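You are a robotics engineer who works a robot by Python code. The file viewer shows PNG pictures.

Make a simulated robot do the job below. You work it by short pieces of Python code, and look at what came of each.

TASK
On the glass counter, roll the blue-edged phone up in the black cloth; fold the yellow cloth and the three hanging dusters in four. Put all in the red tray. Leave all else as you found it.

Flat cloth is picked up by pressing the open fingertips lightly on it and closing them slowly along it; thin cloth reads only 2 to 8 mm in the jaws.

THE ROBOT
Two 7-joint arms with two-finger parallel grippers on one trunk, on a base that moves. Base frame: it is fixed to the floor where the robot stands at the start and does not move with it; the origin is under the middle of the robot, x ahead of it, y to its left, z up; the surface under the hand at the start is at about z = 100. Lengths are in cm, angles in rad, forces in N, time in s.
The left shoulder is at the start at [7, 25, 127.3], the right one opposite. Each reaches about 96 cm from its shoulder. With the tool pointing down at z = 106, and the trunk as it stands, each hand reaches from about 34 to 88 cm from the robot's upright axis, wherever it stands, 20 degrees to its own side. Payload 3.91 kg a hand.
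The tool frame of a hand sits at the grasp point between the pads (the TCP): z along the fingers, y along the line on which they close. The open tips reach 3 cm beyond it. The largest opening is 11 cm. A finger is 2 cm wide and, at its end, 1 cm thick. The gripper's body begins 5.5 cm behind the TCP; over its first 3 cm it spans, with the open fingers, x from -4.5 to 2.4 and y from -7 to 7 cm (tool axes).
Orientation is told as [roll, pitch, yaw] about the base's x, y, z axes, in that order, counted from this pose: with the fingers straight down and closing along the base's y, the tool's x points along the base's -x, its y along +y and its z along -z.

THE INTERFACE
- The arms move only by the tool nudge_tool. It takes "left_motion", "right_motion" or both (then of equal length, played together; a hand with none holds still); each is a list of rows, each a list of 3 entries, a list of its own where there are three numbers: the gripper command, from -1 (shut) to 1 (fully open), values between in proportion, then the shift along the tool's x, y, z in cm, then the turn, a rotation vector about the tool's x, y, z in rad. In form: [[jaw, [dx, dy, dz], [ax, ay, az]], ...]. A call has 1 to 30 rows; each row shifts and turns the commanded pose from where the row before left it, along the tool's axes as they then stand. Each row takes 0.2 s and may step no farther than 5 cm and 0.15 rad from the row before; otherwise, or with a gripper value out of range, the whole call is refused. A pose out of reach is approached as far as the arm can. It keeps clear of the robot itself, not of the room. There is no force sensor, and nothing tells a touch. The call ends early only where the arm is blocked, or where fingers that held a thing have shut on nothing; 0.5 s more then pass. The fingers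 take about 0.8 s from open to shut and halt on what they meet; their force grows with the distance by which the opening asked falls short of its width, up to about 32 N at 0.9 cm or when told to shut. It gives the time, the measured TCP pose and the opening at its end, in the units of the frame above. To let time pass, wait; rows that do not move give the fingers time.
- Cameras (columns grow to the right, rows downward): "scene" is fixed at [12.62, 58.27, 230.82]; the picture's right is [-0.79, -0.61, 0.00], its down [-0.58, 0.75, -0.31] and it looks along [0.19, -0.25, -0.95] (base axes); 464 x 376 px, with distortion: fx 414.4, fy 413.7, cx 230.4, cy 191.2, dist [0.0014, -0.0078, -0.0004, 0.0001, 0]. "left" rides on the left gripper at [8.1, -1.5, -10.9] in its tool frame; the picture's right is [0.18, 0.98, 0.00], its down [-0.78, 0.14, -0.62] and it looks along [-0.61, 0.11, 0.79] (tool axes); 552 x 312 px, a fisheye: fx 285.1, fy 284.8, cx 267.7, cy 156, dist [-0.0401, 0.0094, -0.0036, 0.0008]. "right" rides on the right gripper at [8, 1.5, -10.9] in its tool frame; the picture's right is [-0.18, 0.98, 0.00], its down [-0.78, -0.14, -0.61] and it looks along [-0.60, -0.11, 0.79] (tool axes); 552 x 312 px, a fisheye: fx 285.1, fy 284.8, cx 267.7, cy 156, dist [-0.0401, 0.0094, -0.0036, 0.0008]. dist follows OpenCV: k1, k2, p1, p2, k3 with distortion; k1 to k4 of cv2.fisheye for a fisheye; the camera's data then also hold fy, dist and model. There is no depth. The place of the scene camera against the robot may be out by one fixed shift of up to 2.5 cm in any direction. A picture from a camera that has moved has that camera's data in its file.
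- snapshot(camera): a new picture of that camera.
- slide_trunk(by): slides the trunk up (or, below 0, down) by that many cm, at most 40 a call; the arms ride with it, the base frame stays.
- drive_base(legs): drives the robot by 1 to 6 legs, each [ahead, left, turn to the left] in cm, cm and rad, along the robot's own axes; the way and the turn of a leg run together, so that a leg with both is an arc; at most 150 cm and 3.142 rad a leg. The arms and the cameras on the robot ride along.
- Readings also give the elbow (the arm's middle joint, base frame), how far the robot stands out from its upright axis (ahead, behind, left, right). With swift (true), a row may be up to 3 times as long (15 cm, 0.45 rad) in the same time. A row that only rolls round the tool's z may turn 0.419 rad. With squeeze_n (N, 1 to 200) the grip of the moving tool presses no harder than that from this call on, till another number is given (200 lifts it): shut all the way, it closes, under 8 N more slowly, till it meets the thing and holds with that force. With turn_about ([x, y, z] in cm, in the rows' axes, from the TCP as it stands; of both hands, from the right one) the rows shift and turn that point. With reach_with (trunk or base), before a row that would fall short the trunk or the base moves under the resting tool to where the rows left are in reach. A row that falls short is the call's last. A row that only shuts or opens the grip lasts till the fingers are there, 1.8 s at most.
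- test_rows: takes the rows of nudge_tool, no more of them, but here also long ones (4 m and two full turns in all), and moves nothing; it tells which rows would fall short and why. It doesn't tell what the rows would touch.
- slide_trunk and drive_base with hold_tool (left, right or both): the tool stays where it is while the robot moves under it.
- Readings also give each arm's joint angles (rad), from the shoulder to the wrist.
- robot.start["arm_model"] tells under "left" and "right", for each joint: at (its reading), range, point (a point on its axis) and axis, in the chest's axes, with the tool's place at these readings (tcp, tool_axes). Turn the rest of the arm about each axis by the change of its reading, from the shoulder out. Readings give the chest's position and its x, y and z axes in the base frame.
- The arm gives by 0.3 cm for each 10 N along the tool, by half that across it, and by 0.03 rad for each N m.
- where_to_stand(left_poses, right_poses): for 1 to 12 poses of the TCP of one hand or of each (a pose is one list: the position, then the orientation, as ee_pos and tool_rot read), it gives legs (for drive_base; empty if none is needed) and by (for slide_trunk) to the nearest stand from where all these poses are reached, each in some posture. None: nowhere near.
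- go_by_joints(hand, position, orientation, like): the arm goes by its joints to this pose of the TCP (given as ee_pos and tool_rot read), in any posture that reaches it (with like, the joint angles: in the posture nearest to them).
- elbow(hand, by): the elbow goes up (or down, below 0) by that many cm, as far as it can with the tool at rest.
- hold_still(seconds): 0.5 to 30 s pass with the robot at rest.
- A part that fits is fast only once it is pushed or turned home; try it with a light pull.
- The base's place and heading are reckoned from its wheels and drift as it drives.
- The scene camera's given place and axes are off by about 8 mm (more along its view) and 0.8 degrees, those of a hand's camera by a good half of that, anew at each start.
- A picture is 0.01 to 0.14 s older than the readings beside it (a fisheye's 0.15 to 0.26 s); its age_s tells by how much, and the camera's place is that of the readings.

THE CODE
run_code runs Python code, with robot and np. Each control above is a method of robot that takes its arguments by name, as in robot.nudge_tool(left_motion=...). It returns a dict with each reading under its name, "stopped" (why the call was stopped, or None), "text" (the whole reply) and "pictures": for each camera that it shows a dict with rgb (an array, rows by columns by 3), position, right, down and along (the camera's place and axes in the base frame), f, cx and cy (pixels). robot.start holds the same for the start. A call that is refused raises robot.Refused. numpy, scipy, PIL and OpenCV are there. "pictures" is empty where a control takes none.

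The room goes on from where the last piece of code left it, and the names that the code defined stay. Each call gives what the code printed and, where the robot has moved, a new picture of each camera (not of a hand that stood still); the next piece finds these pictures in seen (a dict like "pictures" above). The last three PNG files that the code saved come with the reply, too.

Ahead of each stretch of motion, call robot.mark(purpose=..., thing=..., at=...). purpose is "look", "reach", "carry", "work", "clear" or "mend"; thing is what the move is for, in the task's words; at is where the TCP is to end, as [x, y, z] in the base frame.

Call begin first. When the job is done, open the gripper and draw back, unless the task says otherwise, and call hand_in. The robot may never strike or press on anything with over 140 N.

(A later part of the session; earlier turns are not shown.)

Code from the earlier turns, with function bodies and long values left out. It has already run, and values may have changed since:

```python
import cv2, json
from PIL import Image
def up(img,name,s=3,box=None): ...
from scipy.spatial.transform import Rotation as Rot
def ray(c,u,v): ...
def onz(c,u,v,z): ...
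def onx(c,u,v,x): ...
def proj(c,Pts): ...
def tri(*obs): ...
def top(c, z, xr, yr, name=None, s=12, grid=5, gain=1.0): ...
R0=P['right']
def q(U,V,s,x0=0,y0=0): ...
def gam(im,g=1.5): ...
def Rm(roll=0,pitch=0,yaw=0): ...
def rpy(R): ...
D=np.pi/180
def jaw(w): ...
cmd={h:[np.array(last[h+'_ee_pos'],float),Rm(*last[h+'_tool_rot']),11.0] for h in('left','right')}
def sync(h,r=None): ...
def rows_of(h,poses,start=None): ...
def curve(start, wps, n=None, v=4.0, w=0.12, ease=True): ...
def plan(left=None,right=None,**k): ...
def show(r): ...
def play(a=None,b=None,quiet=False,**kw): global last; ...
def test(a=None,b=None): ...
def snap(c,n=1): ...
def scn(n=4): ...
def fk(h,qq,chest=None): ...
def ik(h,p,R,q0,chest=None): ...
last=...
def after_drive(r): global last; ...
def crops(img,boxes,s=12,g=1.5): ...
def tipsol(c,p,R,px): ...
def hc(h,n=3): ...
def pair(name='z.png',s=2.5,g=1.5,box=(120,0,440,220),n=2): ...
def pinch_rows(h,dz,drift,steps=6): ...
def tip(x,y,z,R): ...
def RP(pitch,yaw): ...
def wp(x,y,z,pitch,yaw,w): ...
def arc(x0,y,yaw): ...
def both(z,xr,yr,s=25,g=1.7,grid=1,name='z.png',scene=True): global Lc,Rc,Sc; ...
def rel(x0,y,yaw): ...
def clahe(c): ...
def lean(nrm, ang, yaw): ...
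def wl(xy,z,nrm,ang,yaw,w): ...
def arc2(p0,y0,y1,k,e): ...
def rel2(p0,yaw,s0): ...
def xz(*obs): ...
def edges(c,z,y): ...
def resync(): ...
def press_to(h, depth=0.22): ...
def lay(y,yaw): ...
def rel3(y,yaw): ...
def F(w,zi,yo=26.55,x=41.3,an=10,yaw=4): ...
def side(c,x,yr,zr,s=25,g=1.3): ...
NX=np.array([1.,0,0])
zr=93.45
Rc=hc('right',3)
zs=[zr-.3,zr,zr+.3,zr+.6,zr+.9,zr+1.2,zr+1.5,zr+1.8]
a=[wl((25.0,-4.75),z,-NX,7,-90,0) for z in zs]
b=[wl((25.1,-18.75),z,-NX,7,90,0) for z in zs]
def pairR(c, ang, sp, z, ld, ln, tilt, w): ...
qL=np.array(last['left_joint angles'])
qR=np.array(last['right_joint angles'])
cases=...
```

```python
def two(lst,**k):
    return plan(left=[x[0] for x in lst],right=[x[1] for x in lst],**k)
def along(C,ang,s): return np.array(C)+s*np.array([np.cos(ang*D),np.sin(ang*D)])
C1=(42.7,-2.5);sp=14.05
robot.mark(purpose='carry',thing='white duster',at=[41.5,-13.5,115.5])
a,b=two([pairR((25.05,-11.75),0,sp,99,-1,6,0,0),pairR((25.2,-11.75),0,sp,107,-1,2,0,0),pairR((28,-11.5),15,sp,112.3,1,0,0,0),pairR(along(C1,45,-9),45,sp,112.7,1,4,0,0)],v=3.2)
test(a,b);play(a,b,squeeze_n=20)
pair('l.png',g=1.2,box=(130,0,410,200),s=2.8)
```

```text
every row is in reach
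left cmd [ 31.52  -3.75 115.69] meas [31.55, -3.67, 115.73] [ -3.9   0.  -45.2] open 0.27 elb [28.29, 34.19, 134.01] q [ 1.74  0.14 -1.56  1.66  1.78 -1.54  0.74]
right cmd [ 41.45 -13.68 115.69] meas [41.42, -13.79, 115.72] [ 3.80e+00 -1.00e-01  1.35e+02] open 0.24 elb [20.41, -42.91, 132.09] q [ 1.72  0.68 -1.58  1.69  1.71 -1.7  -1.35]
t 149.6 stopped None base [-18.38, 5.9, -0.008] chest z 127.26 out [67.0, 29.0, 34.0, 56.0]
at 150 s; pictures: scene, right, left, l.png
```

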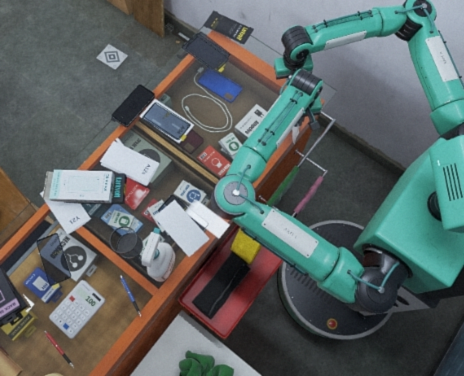

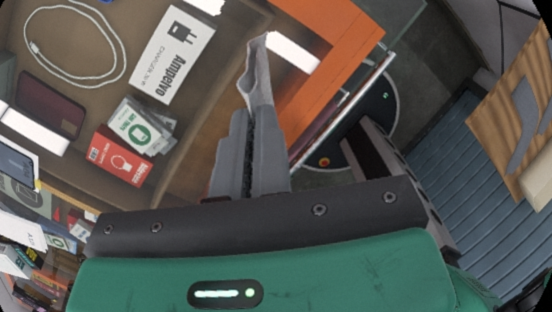

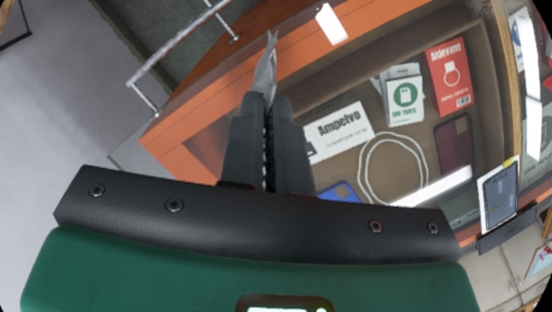

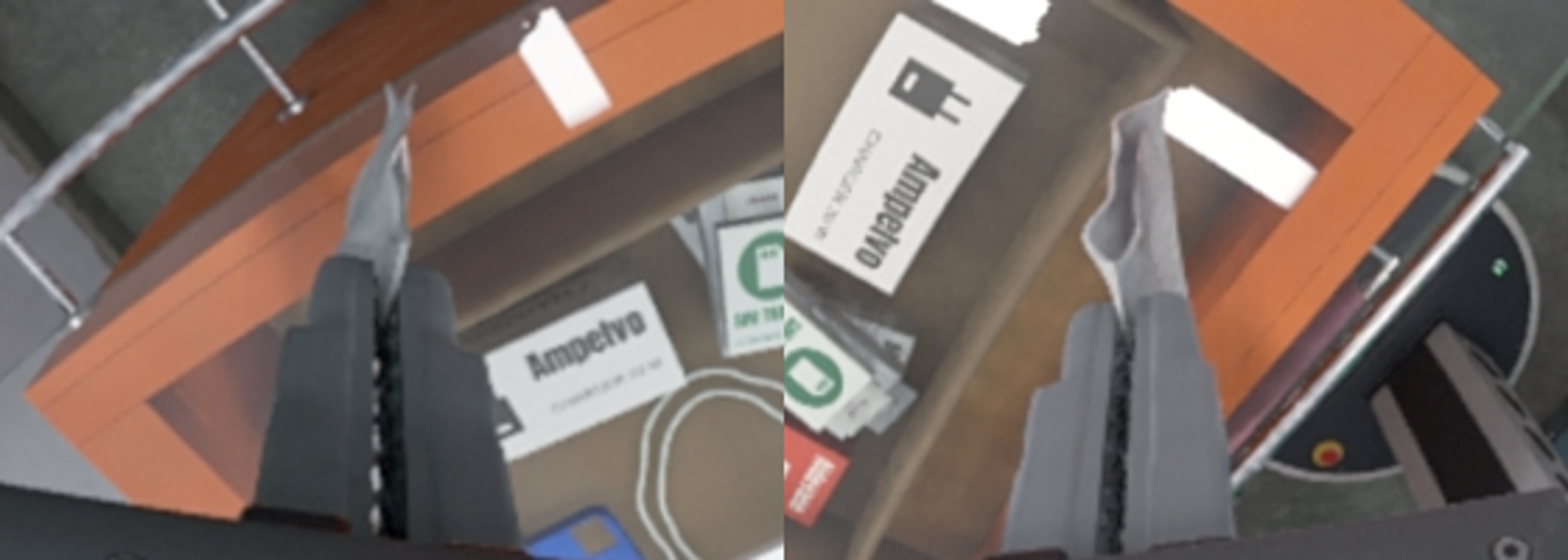

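```python
def lay1(C,ang,sp):
    return [pairR(along(C,ang,s),ang,sp,z,1,ln,0,0) for s,z,ln in [(-6.8,110.8,10),(-3,107.4,20),(1,104.2,28),(5,101.9,32)]]
def rel1(C,ang,sp):
    r=[pairR(along(C,ang,s),ang,sp,z,1,ln,0,w) for s,z,ln,w in [(5.2,101.9,32,.8),(5.7,102.0,30,1.7),(6.6,102.6,25,2.4),(7,104.2,18,3)]]
    return [x[0] for x in r],[x[1] for x in r]
robot.mark(purpose='work',thing='white duster',at=[52.3,-2.8,104.4])
a,b=two(lay1(C1,45,sp),v=2.6)
test(a,b);play(a,b,quiet=True)
print(last['left_ee_pos'],last['right_ee_pos'],cmd['right'][0])
robot.mark(purpose='clear',thing='white duster',at=[53,-2,107])
a,b=rel1(C1,45,sp);play(a,b,squeeze_n=200)
Lc=hc('left',3);Rc=hc('right',3)
Image.fromarray(np.hstack([top(c,100.8,(28,58),(-17,12),None,s=26,grid=2,gain=1.1) for c in (Lc,Rc)])).save('z.png')
```

```text
every row is in reach
[42.42, 7.08, 104.52] [52.38, -2.91, 104.49] [ 52.32708756  -2.80776272 104.44414429]
left cmd [ 43.34   8.07 107.05] meas [43.35, 8.06, 107.22] [-18.2   0.2 -45.1] open 2.97 elb [26.89, 43.41, 125.72] q [ 1.53  0.37 -1.55  1.42  1.83 -1.49  0.26]
right cmd [ 53.27  -1.86 107.05] meas [53.22, -2.03, 107.21] [ 18.2   0.2 134.8] open 3.05 elb [28.49, -21.5, 129.6] q [ 1.64  0.1  -1.79  0.88  1.74 -1.77 -1.6 ]
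t 154.8 stopped None base [-18.38, 5.9, -0.008] chest z 127.3 out [82.0, 29.0, 45.0, 35.0]
at 155 s; pictures: scene, right, left, z.png
```

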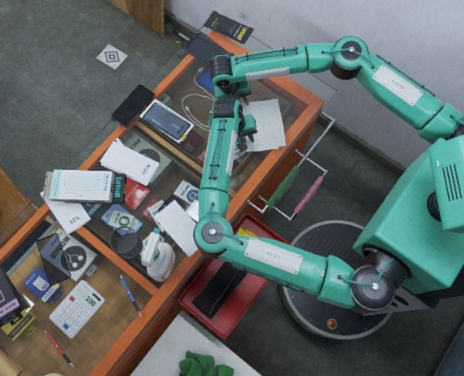

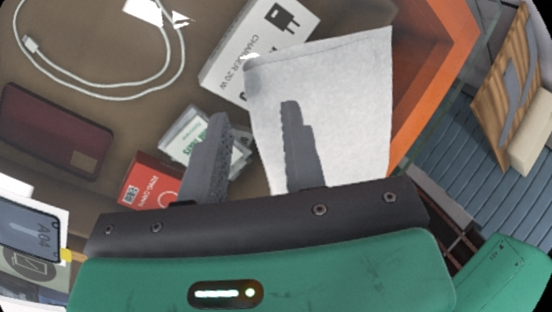

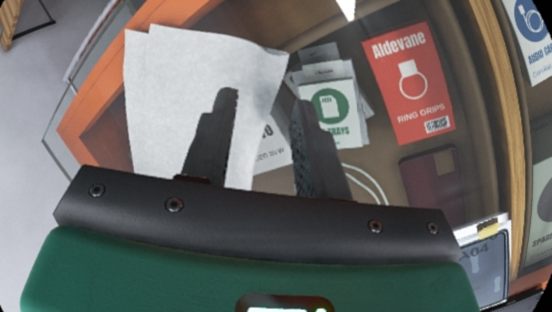

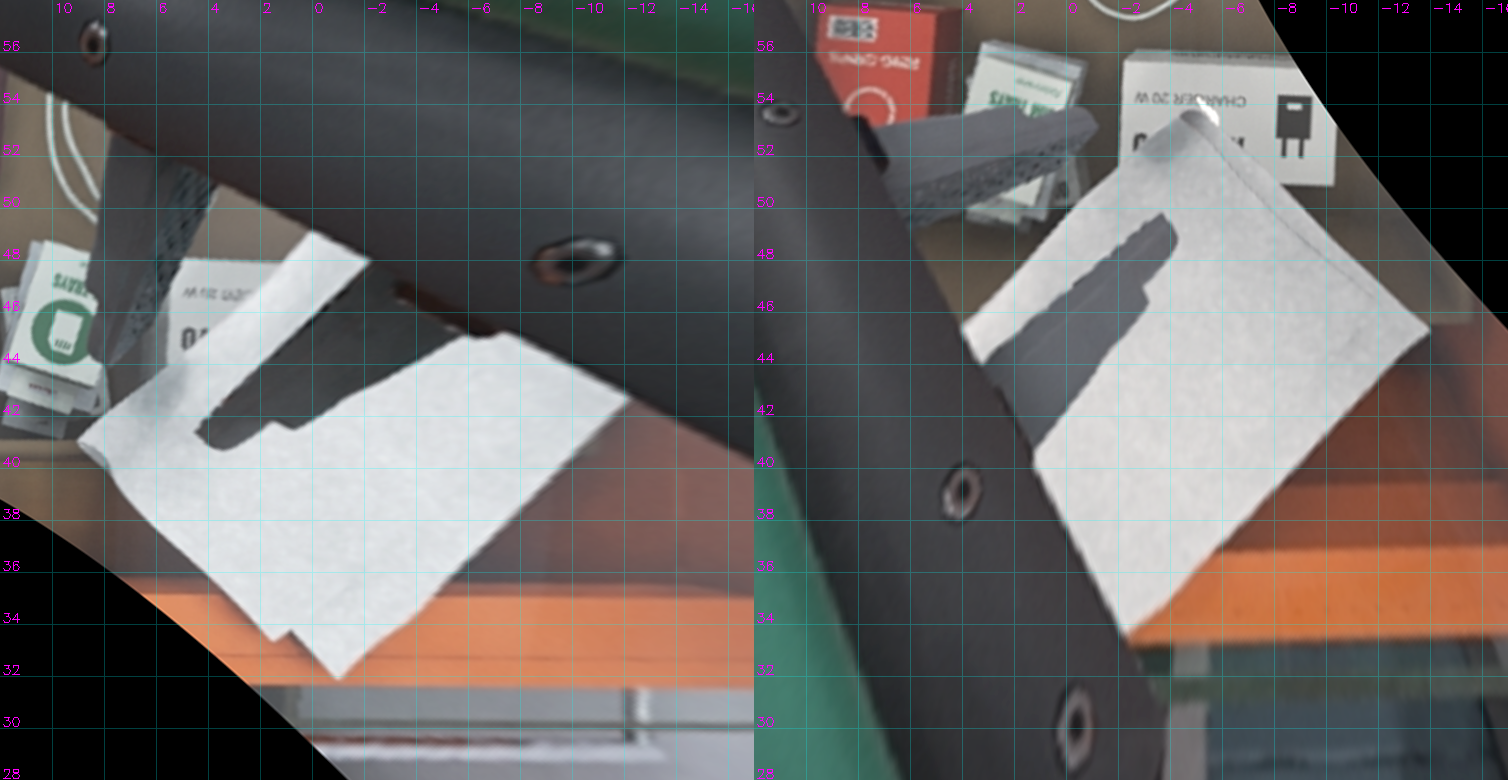

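```python
resync()
robot.mark(purpose='reach',thing='white duster',at=[40,-4.9,103.8])
a,b=two([pairR((46.5,1.3),25,13,105,1,11,4,3.3),pairR((44.5,-.5),-10,11,104.8,1,4,10,3.8),pairR((43.05,-1.6),-42.5,7.6,103,1,0,14,4)],w=.14)
test(a,b);play(a,b)
Lc=hc('left',3);Rc=hc('right',3)
def rot_top(c,z,C,ang,hw=12,hh=12,s=30,g=1.1):
    # picture up = direction ang, picture left = ang+90
    u=np.arange(hh,-hh,-1/s);v=np.arange(hw,-hw,-1/s);V,U=np.meshgrid(v,u);ca,sa=np.cos(ang*D),np.sin(ang*D)
    uv=proj(c,np.stack([(C[0]+U*ca-V*sa).ravel(),(C[1]+U*sa+V*ca).ravel(),np.full(U.size,z)],1)).astype(np.float32)
    im=gam(cv2.remap(c['rgb'],uv[:,0].reshape(U.shape),uv[:,1].reshape(U.shape),cv2.INTER_CUBIC),g).copy();ov=im.copy()
    for k in range(-int(hh),int(hh)+1): cv2.line(ov,(0,int((hh-k)*s)),(im.shape[1],int((hh-k)*s)),(255,0,0) if k==0 else (0,200,255),1)
    for k in range(-int(hw),int(hw)+1): cv2.line(ov,(int((hw-k)*s),0),(int((hw-k)*s),im.shape[0]),(255,0,0) if k==0 else (0,200,255),1)
    im=cv2.addWeighted(im,.7,ov,.3,0)
    for k in range(-int(hh),int(hh)+1): cv2.putText(im,str(k),(0,int((hh-k)*s)+4),0,.4,(255,0,255),1)
    for k in range(-int(hw),int(hw)+1): cv2.putText(im,str(k),(int((hw-k)*s)-4,10),0,.4,(255,0,255),1)
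    return im
Image.fromarray(np.hstack([rot_top(c,100.7,(43.05,-1.6),-42.5,10,12,36) for c in (Lc,Rc)])).save('z.png')
```

```text
every row is in reach
left cmd [ 46.11   1.74 105.91] meas [46.19, 1.87, 105.86] [  -0.2  -14.  -132.3] open 3.86 elb [28.41, 36.32, 124.09] q [ 1.48  0.19 -1.5   1.23  1.7  -1.52 -1.27]
right cmd [ 39.99  -4.94 105.91] meas [40.06, -4.86, 105.74] [  0.3 -14.   47.6] open 3.94 elb [21.5, -41.7, 130.3] q [ 1.67  0.64 -1.77  1.87  1.51 -1.18  0.4 ]
t 158.5 stopped None base [-18.38, 5.9, -0.008] chest z 127.49 out [73.0, 29.0, 38.0, 55.0]
at 159 s; pictures: scene, right, left, z.png
```

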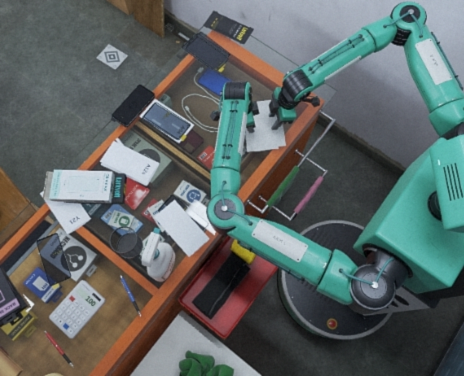

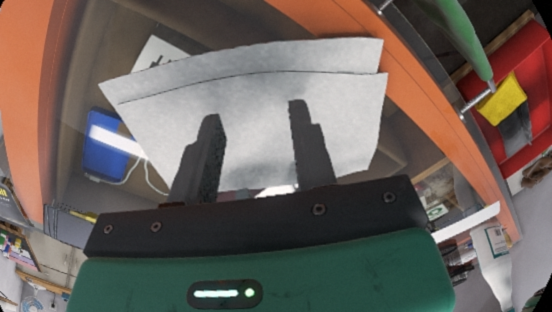

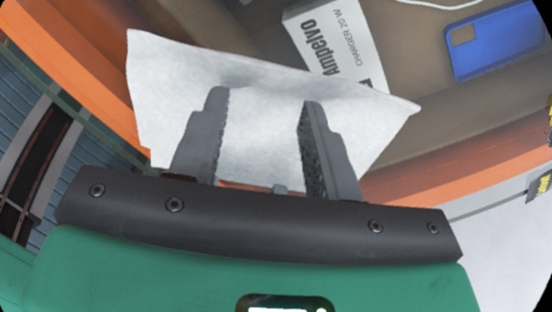

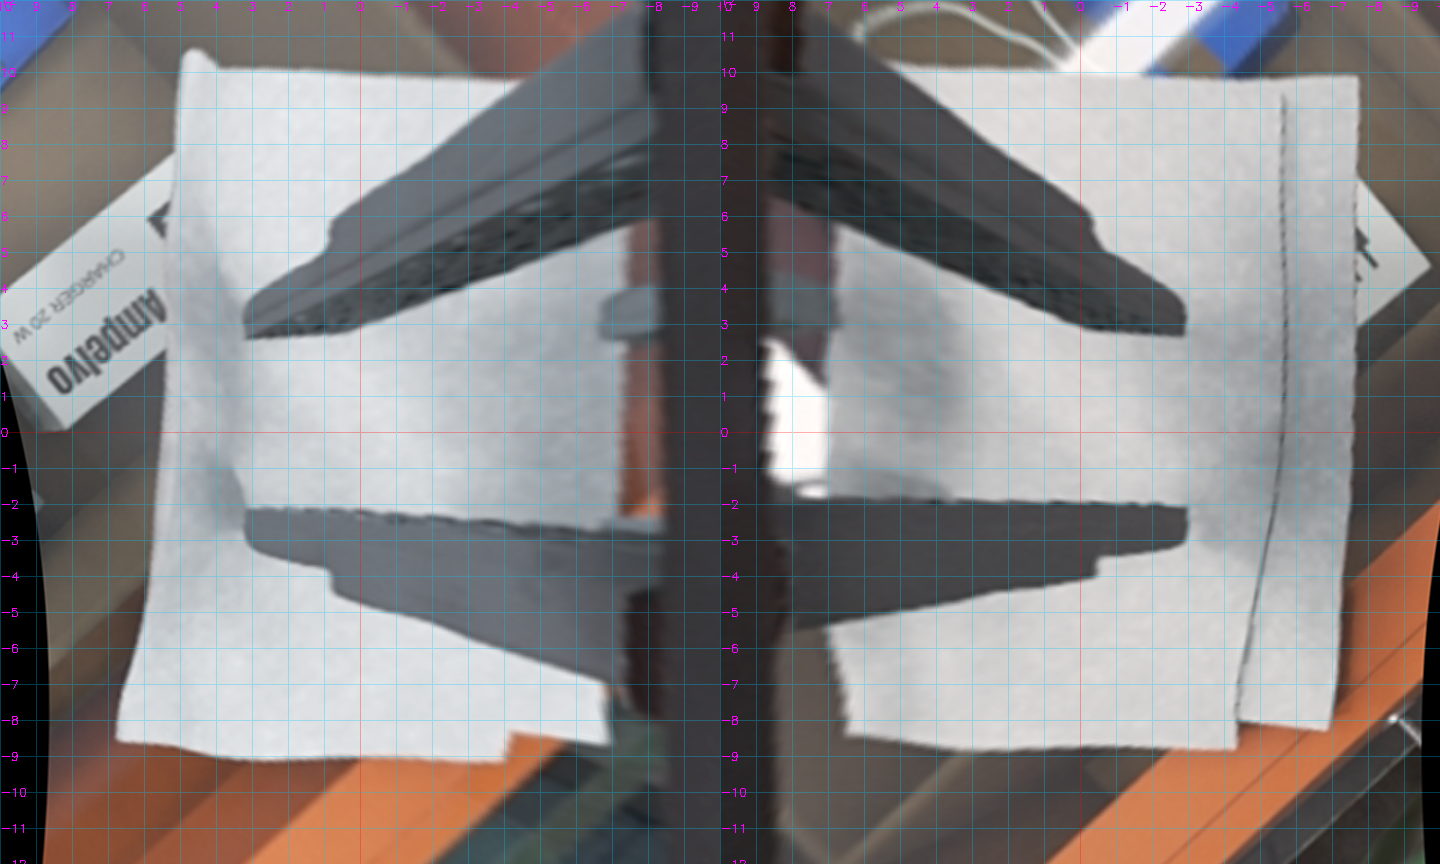

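```python
resync()
C2=along((43.05,-1.6),-42.5,.2)
a,b=two([pairR(C2,-42.5,7.6,101.5,1,0,14,4)],n=2)
for z in (101.0,100.7):
    l,r=pairR(C2,-42.5,7.6,z,1,0,14,4);a.append(l);b.append(r)
play(a,b)
robot.mark(purpose='work',thing='white duster',at=[40.1,-5.1,103.6])
play(pinch_rows('left',press_to('left',.2),[0,0,0],6),pinch_rows('right',press_to('right',.2),[0,0,0],6),squeeze_n=200)
pair('l.png',g=1.0,box=(90,0,430,200),s=2.3)
```

```text
left cmd [ 46.26   1.6  103.61] meas [46.2, 1.58, 103.77] [-1.000e-01 -1.390e+01 -1.324e+02] open 3.86 elb [28.42, 35.9, 122.89] q [ 1.45  0.18 -1.51  1.22  1.68 -1.49 -1.28]
right cmd [ 40.14  -5.07 103.61] meas [40.18, -5.06, 103.77] [  0.2 -14.   47.6] open 3.94 elb [21.61, -41.59, 129.18] q [ 1.63  0.64 -1.78  1.86  1.47 -1.16  0.4 ]
t 159.7 stopped None base [-18.38, 5.9, -0.008] chest z 127.52 out [73.0, 29.0, 37.0, 55.0]
left cmd [ 46.26   1.6  103.57] meas [46.2, 1.53, 103.73] [-1.000e-01 -1.360e+01 -1.324e+02] open 0.22 elb [28.41, 35.8, 122.9] q [ 1.45  0.18 -1.51  1.22  1.67 -1.5  -1.28]
right cmd [ 40.14  -5.07 103.57] meas [40.18, -5.05, 103.77] [  0.2 -14.2  47.6] open 0.24 elb [21.6, -41.7, 129.09] q [ 1.63  0.64 -1.78  1.86  1.47 -1.16  0.4 ]
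t 162.7 stopped None base [-18.38, 5.9, -0.008] chest z 127.51 out [73.0, 29.0, 37.0, 55.0]
at 163 s; pictures: scene, right, left, l.png
```

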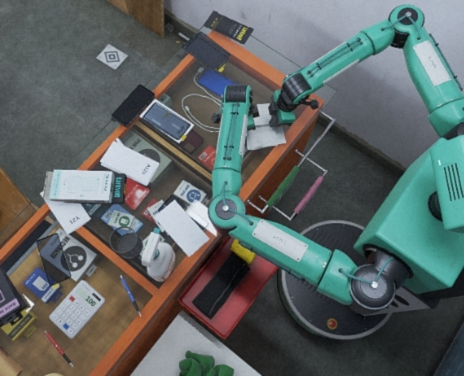

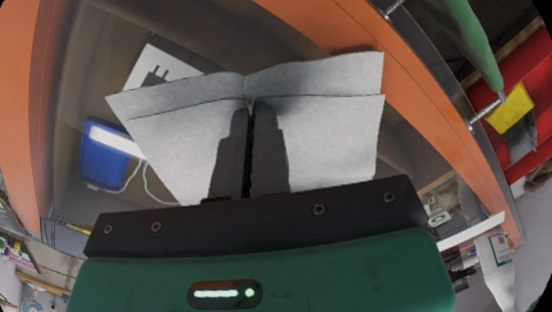

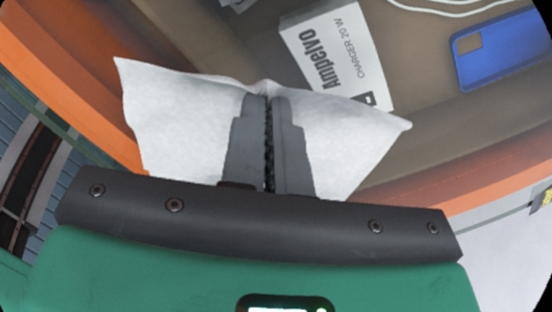

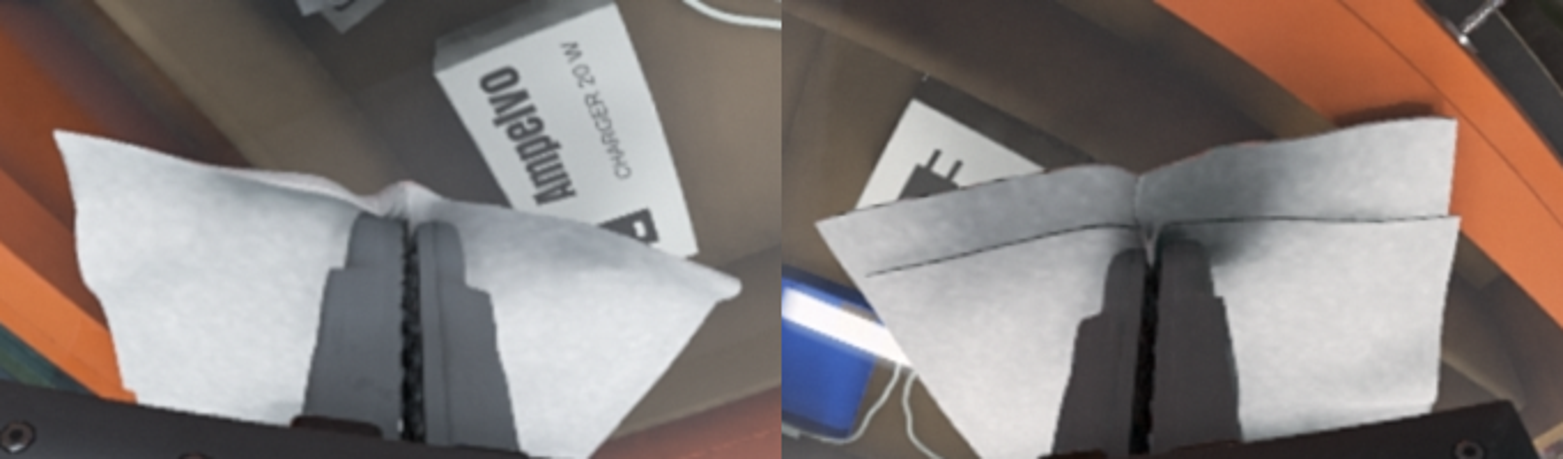

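```python
a,b=two([pairR(C2,-42.5,7.65,104,1,0,14,0),pairR((41,1),-35,7.7,109.6,1,0,14,0)],v=2.4)
play(a,b)
pair('l.png',g=1.0,box=(130,0,410,200),s=2.8)
```

```text
left cmd [ 43.62   4.75 112.51] meas [43.57, 4.64, 112.45] [   0.   -13.9 -125.2] open 0.19 elb [27.7, 40.68, 127.2] q [ 1.56  0.3  -1.46  1.42  1.75 -1.56 -1.06]
right cmd [ 38.38  -2.75 112.51] meas [38.41, -2.74, 112.55] [  0.1 -14.2  54.8] open 0.22 elb [21.62, -40.9, 133.2] q [ 1.76  0.62 -1.69  1.89  1.63 -1.27  0.31]
t 164.5 stopped None base [-18.38, 5.9, -0.008] chest z 127.29 out [70.0, 29.0, 42.0, 54.0]
at 165 s; pictures: scene, right, left, l.png
```

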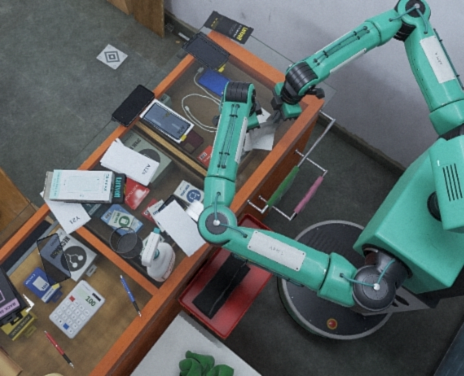

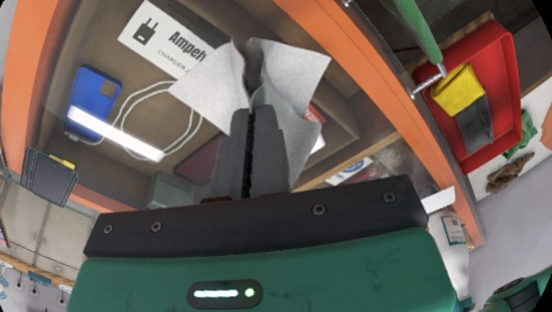

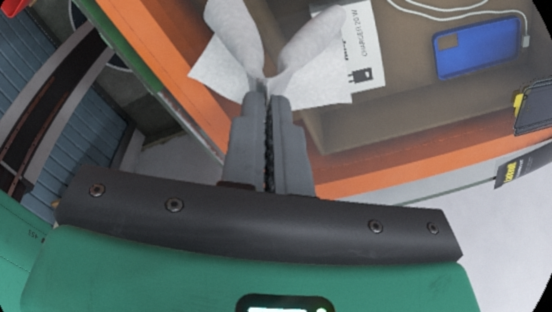

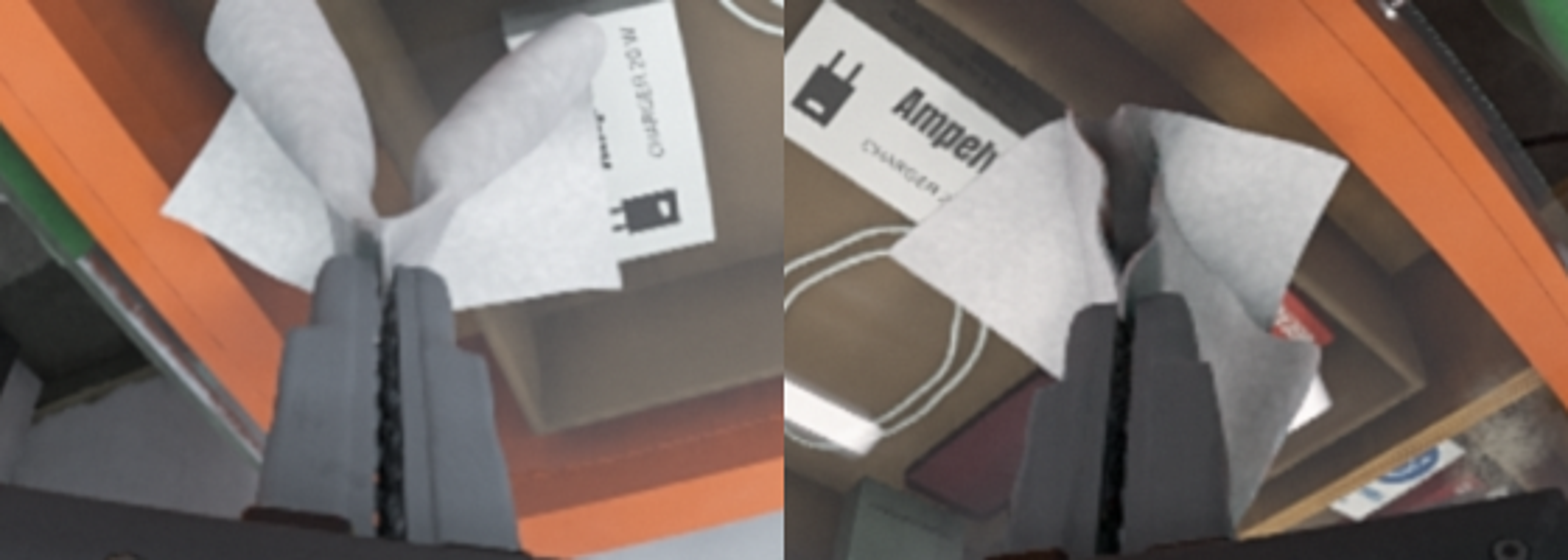

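```python
robot.mark(purpose='mend',thing='white duster',at=[41,-4,104.5])
C3=np.array(C2)+1.5*np.array([np.cos(47.5*D),np.sin(47.5*D)])
a,b=two([pairR((42.5,.2),-40,7.7,106.5,1,0,14,0),pairR(C3,-42.5,7.7,103.5,1,0,14,0),pairR(C3,-42.5,7.7,101.6,1,0,14,0)],v=1.8)
play(a,b)
pair('l.png',g=1.0,box=(90,0,430,200),s=2.3)
Lc=hc('left',3);Rc=hc('right',3)
Image.fromarray(np.hstack([rot_top(c,100.7,C3,-42.5,10,12,36) for c in (Lc,Rc)])).save('z.png')
```

```text
left cmd [ 47.3    2.74 104.51] meas [47.23, 2.71, 104.65] [   0.2  -13.9 -132.6] open 0.22 elb [28.39, 36.39, 123.41] q [ 1.47  0.19 -1.5   1.2   1.69 -1.51 -1.31]
right cmd [ 41.12  -4.   104.51] meas [41.09, -3.96, 104.58] [  0.1 -14.1  47.3] open 0.22 elb [22.3, -40.5, 129.51] q [ 1.65  0.61 -1.78  1.82  1.49 -1.17  0.4 ]
t 166.8 stopped None base [-18.38, 5.9, -0.008] chest z 127.32 out [74.0, 29.0, 38.0, 54.0]
at 167 s; pictures: scene, right, left, l.png, z.png
```

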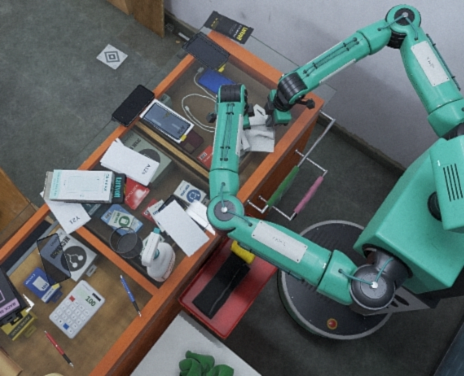

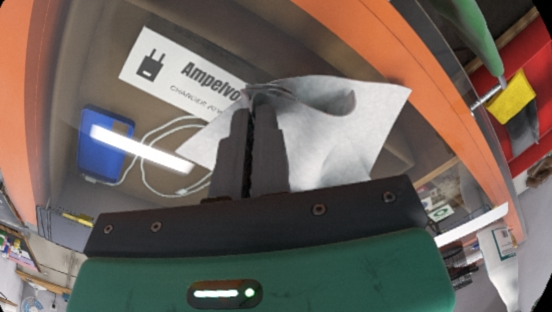

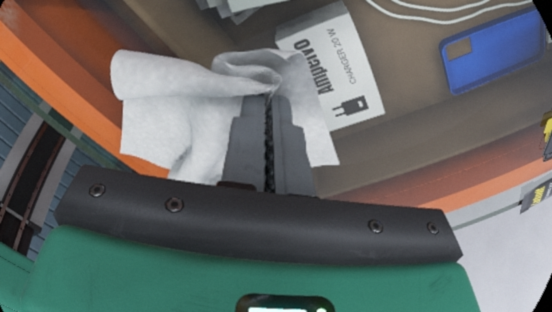

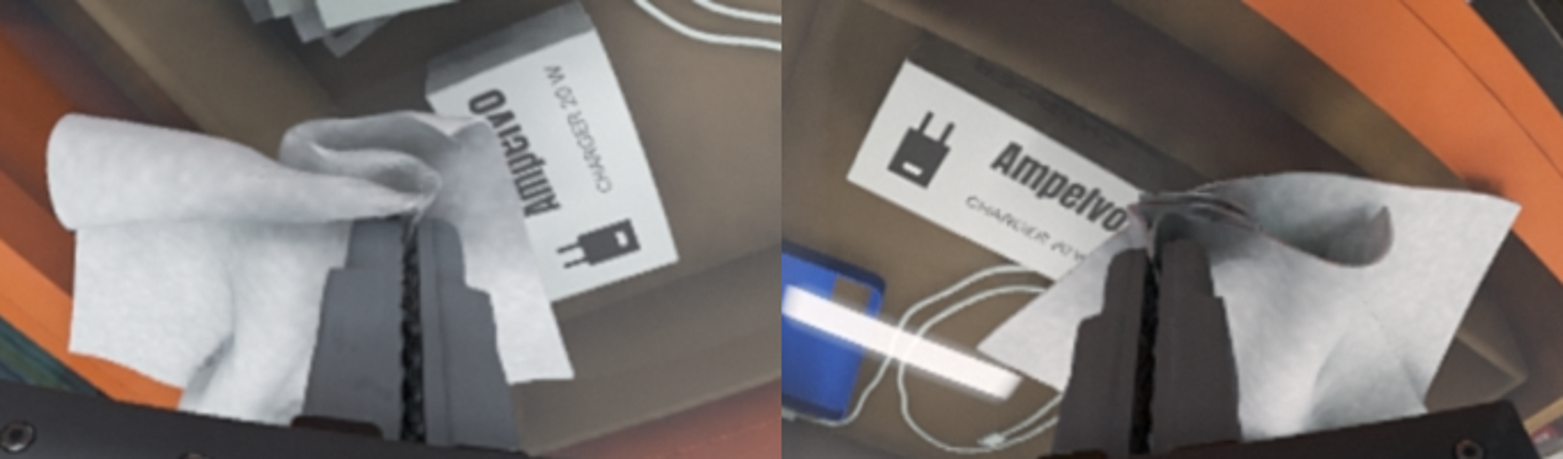

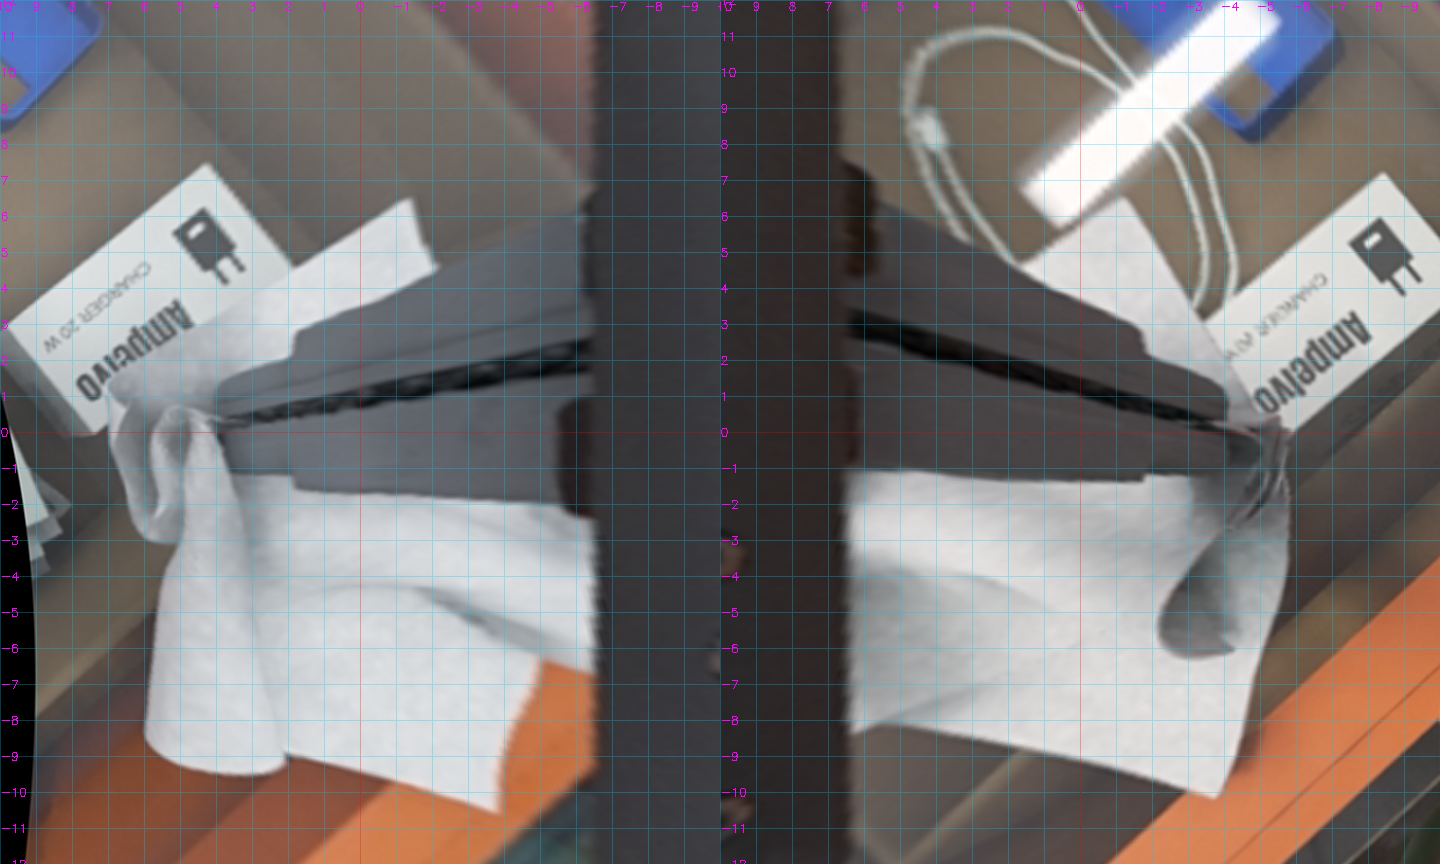

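```python
resync()
ud=np.array([np.cos(-42.5*D),np.sin(-42.5*D)]);vd=np.array([-ud[1],ud[0]])
K1=C3+6.5*ud-1.3*vd;K2=C3-10.3*ud-3.7*vd
def dirv(a): return np.array([np.cos(a*D),np.sin(a*D)])
gL=K2+1.8*dirv(32)+1.7*dirv(32-90); gR=K1+1.8*dirv(80)+1.7*dirv(80+90); print(K1,K2,gL,gR)
robot.mark(purpose='mend',thing='white duster',at=[float(gR[0]),float(gR[1]),103.4])
r=[pairR(C3,-42.5,7.7,z,1,0,14,w) for z,w in [(101.8,1.2),(102.6,2.4),(104.5,2.6)]]
a=[x[0] for x in r];b=[x[1] for x in r]
m=pairR((43,-.8),0,12,106,1,0,7,2.6)
a2=curve(a[-1],[m[0],wp(*gL,104,0,-58,2.6)],w=.14);b2=curve(b[-1],[m[1],wp(*gR,104,0,170,2.6)],w=.14)
n=max(len(a2),len(b2));a+=curve(a[-1],[m[0],wp(*gL,104,0,-58,2.6)],n=n);b+=curve(b[-1],[m[1],wp(*gR,104,0,170,2.6)],n=n)
test(a,b);play(a,b)
Lc=hc('left',3);Rc=hc('right',3)
Image.fromarray(np.hstack([rot_top(Lc,100.55,gL,32,7,8,50),rot_top(Rc,100.55,gR,80,7,8,50)])).save('z.png')
```

```text
[48.1248762  -5.97899892] [34.11720044  3.60145096] [36.54454976  3.11362387] [46.76326974 -3.91114307]
every row is in reach
left cmd [ 36.54   3.11 107.  ] meas [36.61, 3.19, 106.88] [ -0.1  -0.2 -58. ] open 2.7 elb [28.0, 39.4, 128.5] q [ 1.6   0.27 -1.64  1.67  1.59 -1.5   0.4 ]
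right cmd [ 46.76  -3.91 107.  ] meas [46.86, -3.94, 106.98] [ 1.000e-01 -2.000e-01  1.698e+02] open 2.43 elb [25.5, -34.29, 130.2] q [ 1.66  0.44 -1.73  1.48  1.66 -1.46 -1.94]
t 171.4 stopped None base [-18.38, 5.9, -0.008] chest z 127.25 out [76.0, 29.0, 40.0, 48.0]
at 171 s; pictures: scene, right, left, z.png
```

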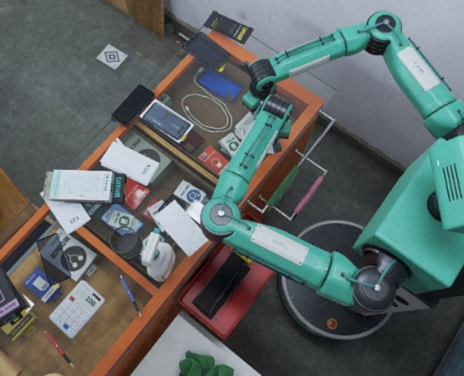

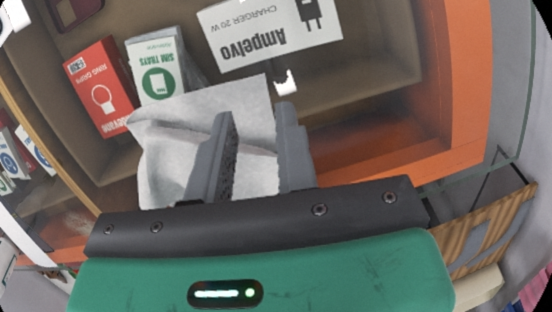

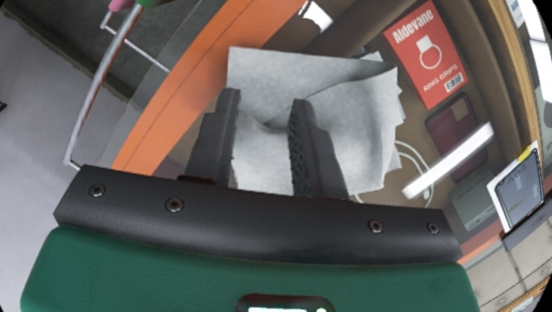

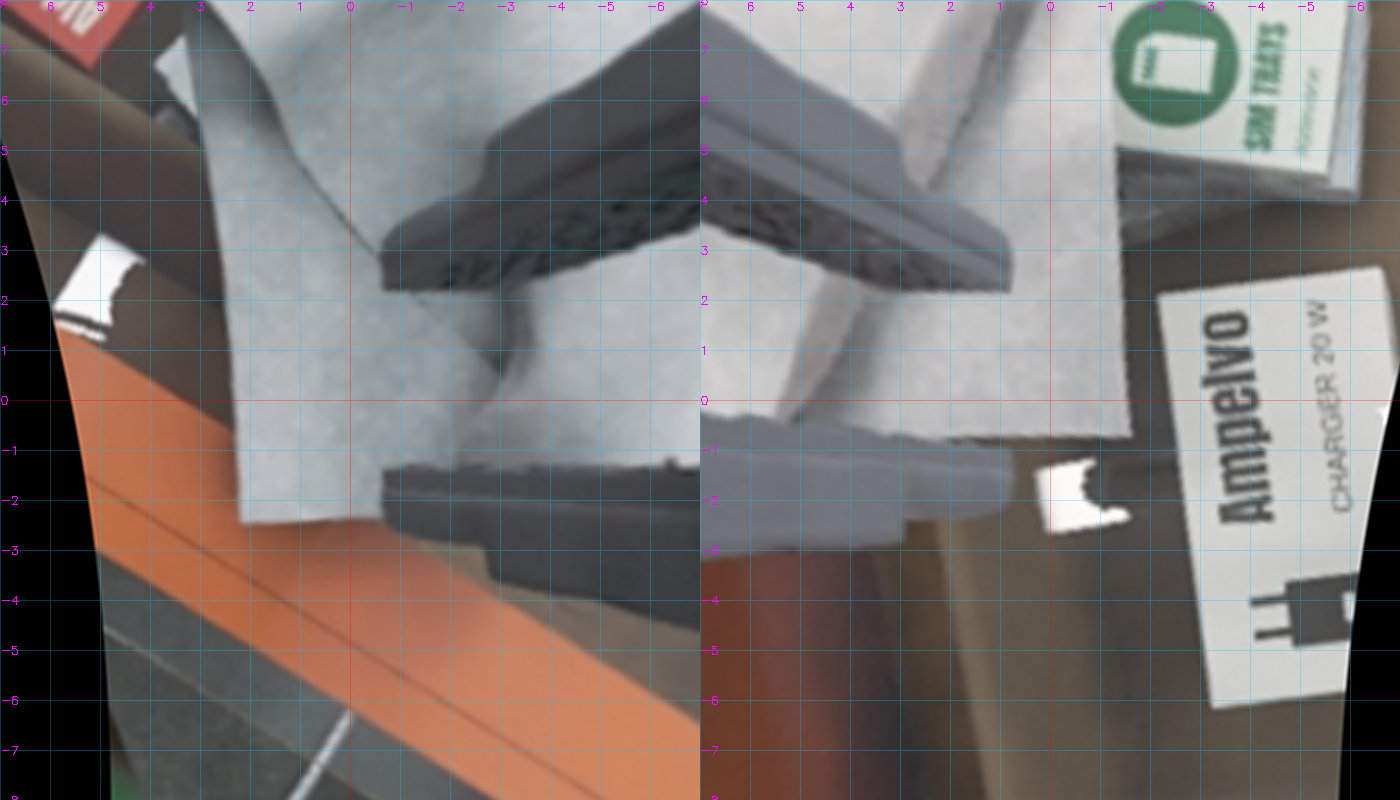

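```python
resync()
hL=gL-.5*dirv(32)+.6*dirv(122);hR=gR+1.15*dirv(80)+0*dirv(170)
a,b=plan(left=[wp(*hL,101.4,0,-57,2.6)],right=[wp(*hR,101.4,0,170,2.6)],n=2)
for z in (100.8,100.35):
    a.append(wp(*hL,z,0,-57,2.6));b.append(wp(*hR,z,0,170,2.6))
play(a,b)
play(pinch_rows('left',press_to('left',.24),[0,0,0],5),pinch_rows('right',press_to('right',.24),[0,0,0],5))
pair('l.png',g=1.0,box=(130,0,410,200),s=2.8)
```

```text
left cmd [ 35.8    3.36 103.35] meas [35.73, 3.32, 103.53] [  0.   -0.1 -57.2] open 2.43 elb [28.0, 39.51, 126.5] q [ 1.56  0.27 -1.67  1.69  1.54 -1.47  0.43]
right cmd [ 46.96  -2.78 103.35] meas [46.94, -2.75, 103.6] [1.000e-01 0.000e+00 1.697e+02] open 2.43 elb [26.08, -33.1, 128.29] q [ 1.61  0.4  -1.74  1.45  1.62 -1.42 -1.93]
t 172.9 stopped None base [-18.38, 5.9, -0.008] chest z 127.25 out [76.0, 29.0, 40.0, 47.0]
left cmd [ 35.8    3.36 103.29] meas [35.78, 3.33, 103.53] [ -0.1  -0.3 -57.3] open 0.73 elb [28.0, 39.61, 126.48] q [ 1.55  0.27 -1.67  1.69  1.54 -1.47  0.43]
right cmd [ 46.96  -2.78 103.36] meas [46.86, -2.75, 103.63] [-1.0e-01  3.0e-01  1.7e+02] open 0.76 elb [25.99, -33.3, 128.3] q [ 1.61  0.41 -1.74  1.46  1.61 -1.42 -1.93]
t 179.7 stopped None base [-18.38, 5.9, -0.008] chest z 127.24 out [75.0, 29.0, 40.0, 47.0]
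at 180 s; pictures: scene, right, left, l.png
```

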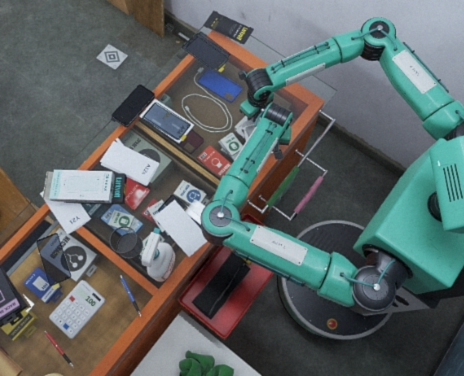

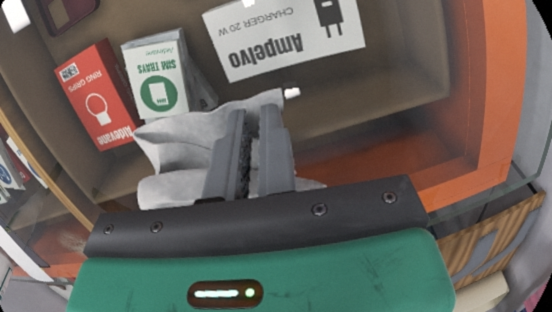

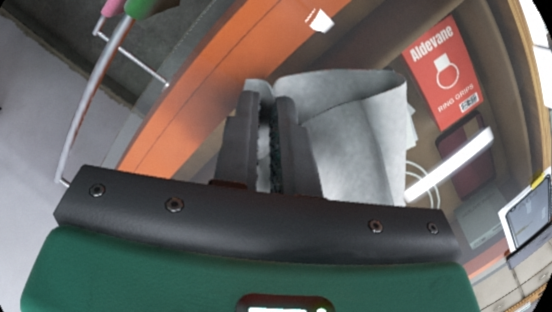

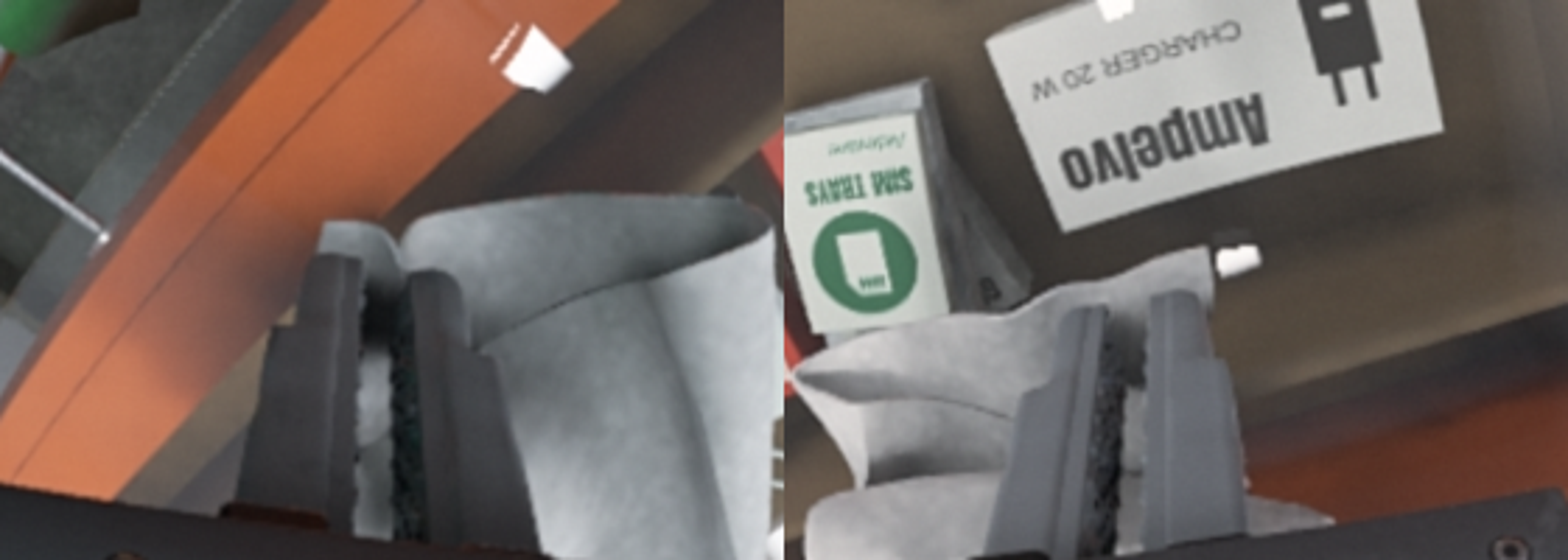

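```python
a,b=two([pairR((41.2,0),55,13.4,105,1,0,0,0)],v=2)
play(a,b,quiet=True);print(last['left_opening'],last['right_opening'],last['stopped'])
if min(last['left_opening'],last['right_opening'])>.1:
    a,b=two([pairR((40.5,-1.5),48,14.4,114,1,0,0,0),pairR(along(C1,45,-8),45,14.6,125,1,0,0,0)],v=3.6)
    test(a,b);play(a,b)
pair('l.png',g=1.0,box=(130,0,410,200),s=2.8)
up(gam(scn(4)['rgb'],1.2),'s.png',7,(180,50,340,190))
```

```text
STOPPED time: 180.8
left_ee_pos: [35.71, 3.59, 106.22]
left_tool_rot: [0.005, 0.004, -0.759]
left_opening: 0.24
left_joint angles: [1.59, 0.279, -1.635, 1.703, 1.574, -1.515, 0.67]
left_elbow: [27.89, 39.79, 127.71]
right_ee_pos: [46.75, -3.4, 106.25]
right_tool_rot: [-0.003, 0.002, 2.697]
right_opening: 0.0
right_joint angles: [1.655, 0.426, -1.737, 1.478, 1.655, -1.442, -1.66]
right_elbow: [25.66, -33.99, 129.9]
left joints allow a turn about the tool's z of: [2.793, -2.269]
right joints allow a turn about the tool's z of: [2.793, -1.222]
trunk travel left (down, up): [-70.6, 23.4]
robot x, y, heading: [-18.38, 5.9, -0.008]
stands out: [74.0, 29.0, 40.0, 48.0]
chest position: [-17.68, 5.95, 127.08]
chest axes: [[1.0, -0.0057, -0.0045], [0.0057, 1.0, 0.0004], [0.0045, -0.0004, 1.0]]
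stopped in row 4 (right hand): the held thing left the tool; the commanded pose is now the measured one
0.24 0.0 stopped in row 4 (right hand): the held thing left the tool; the commanded pose is now the measured one
at 181 s; pictures: scene, right, left, l.png, s.png
```

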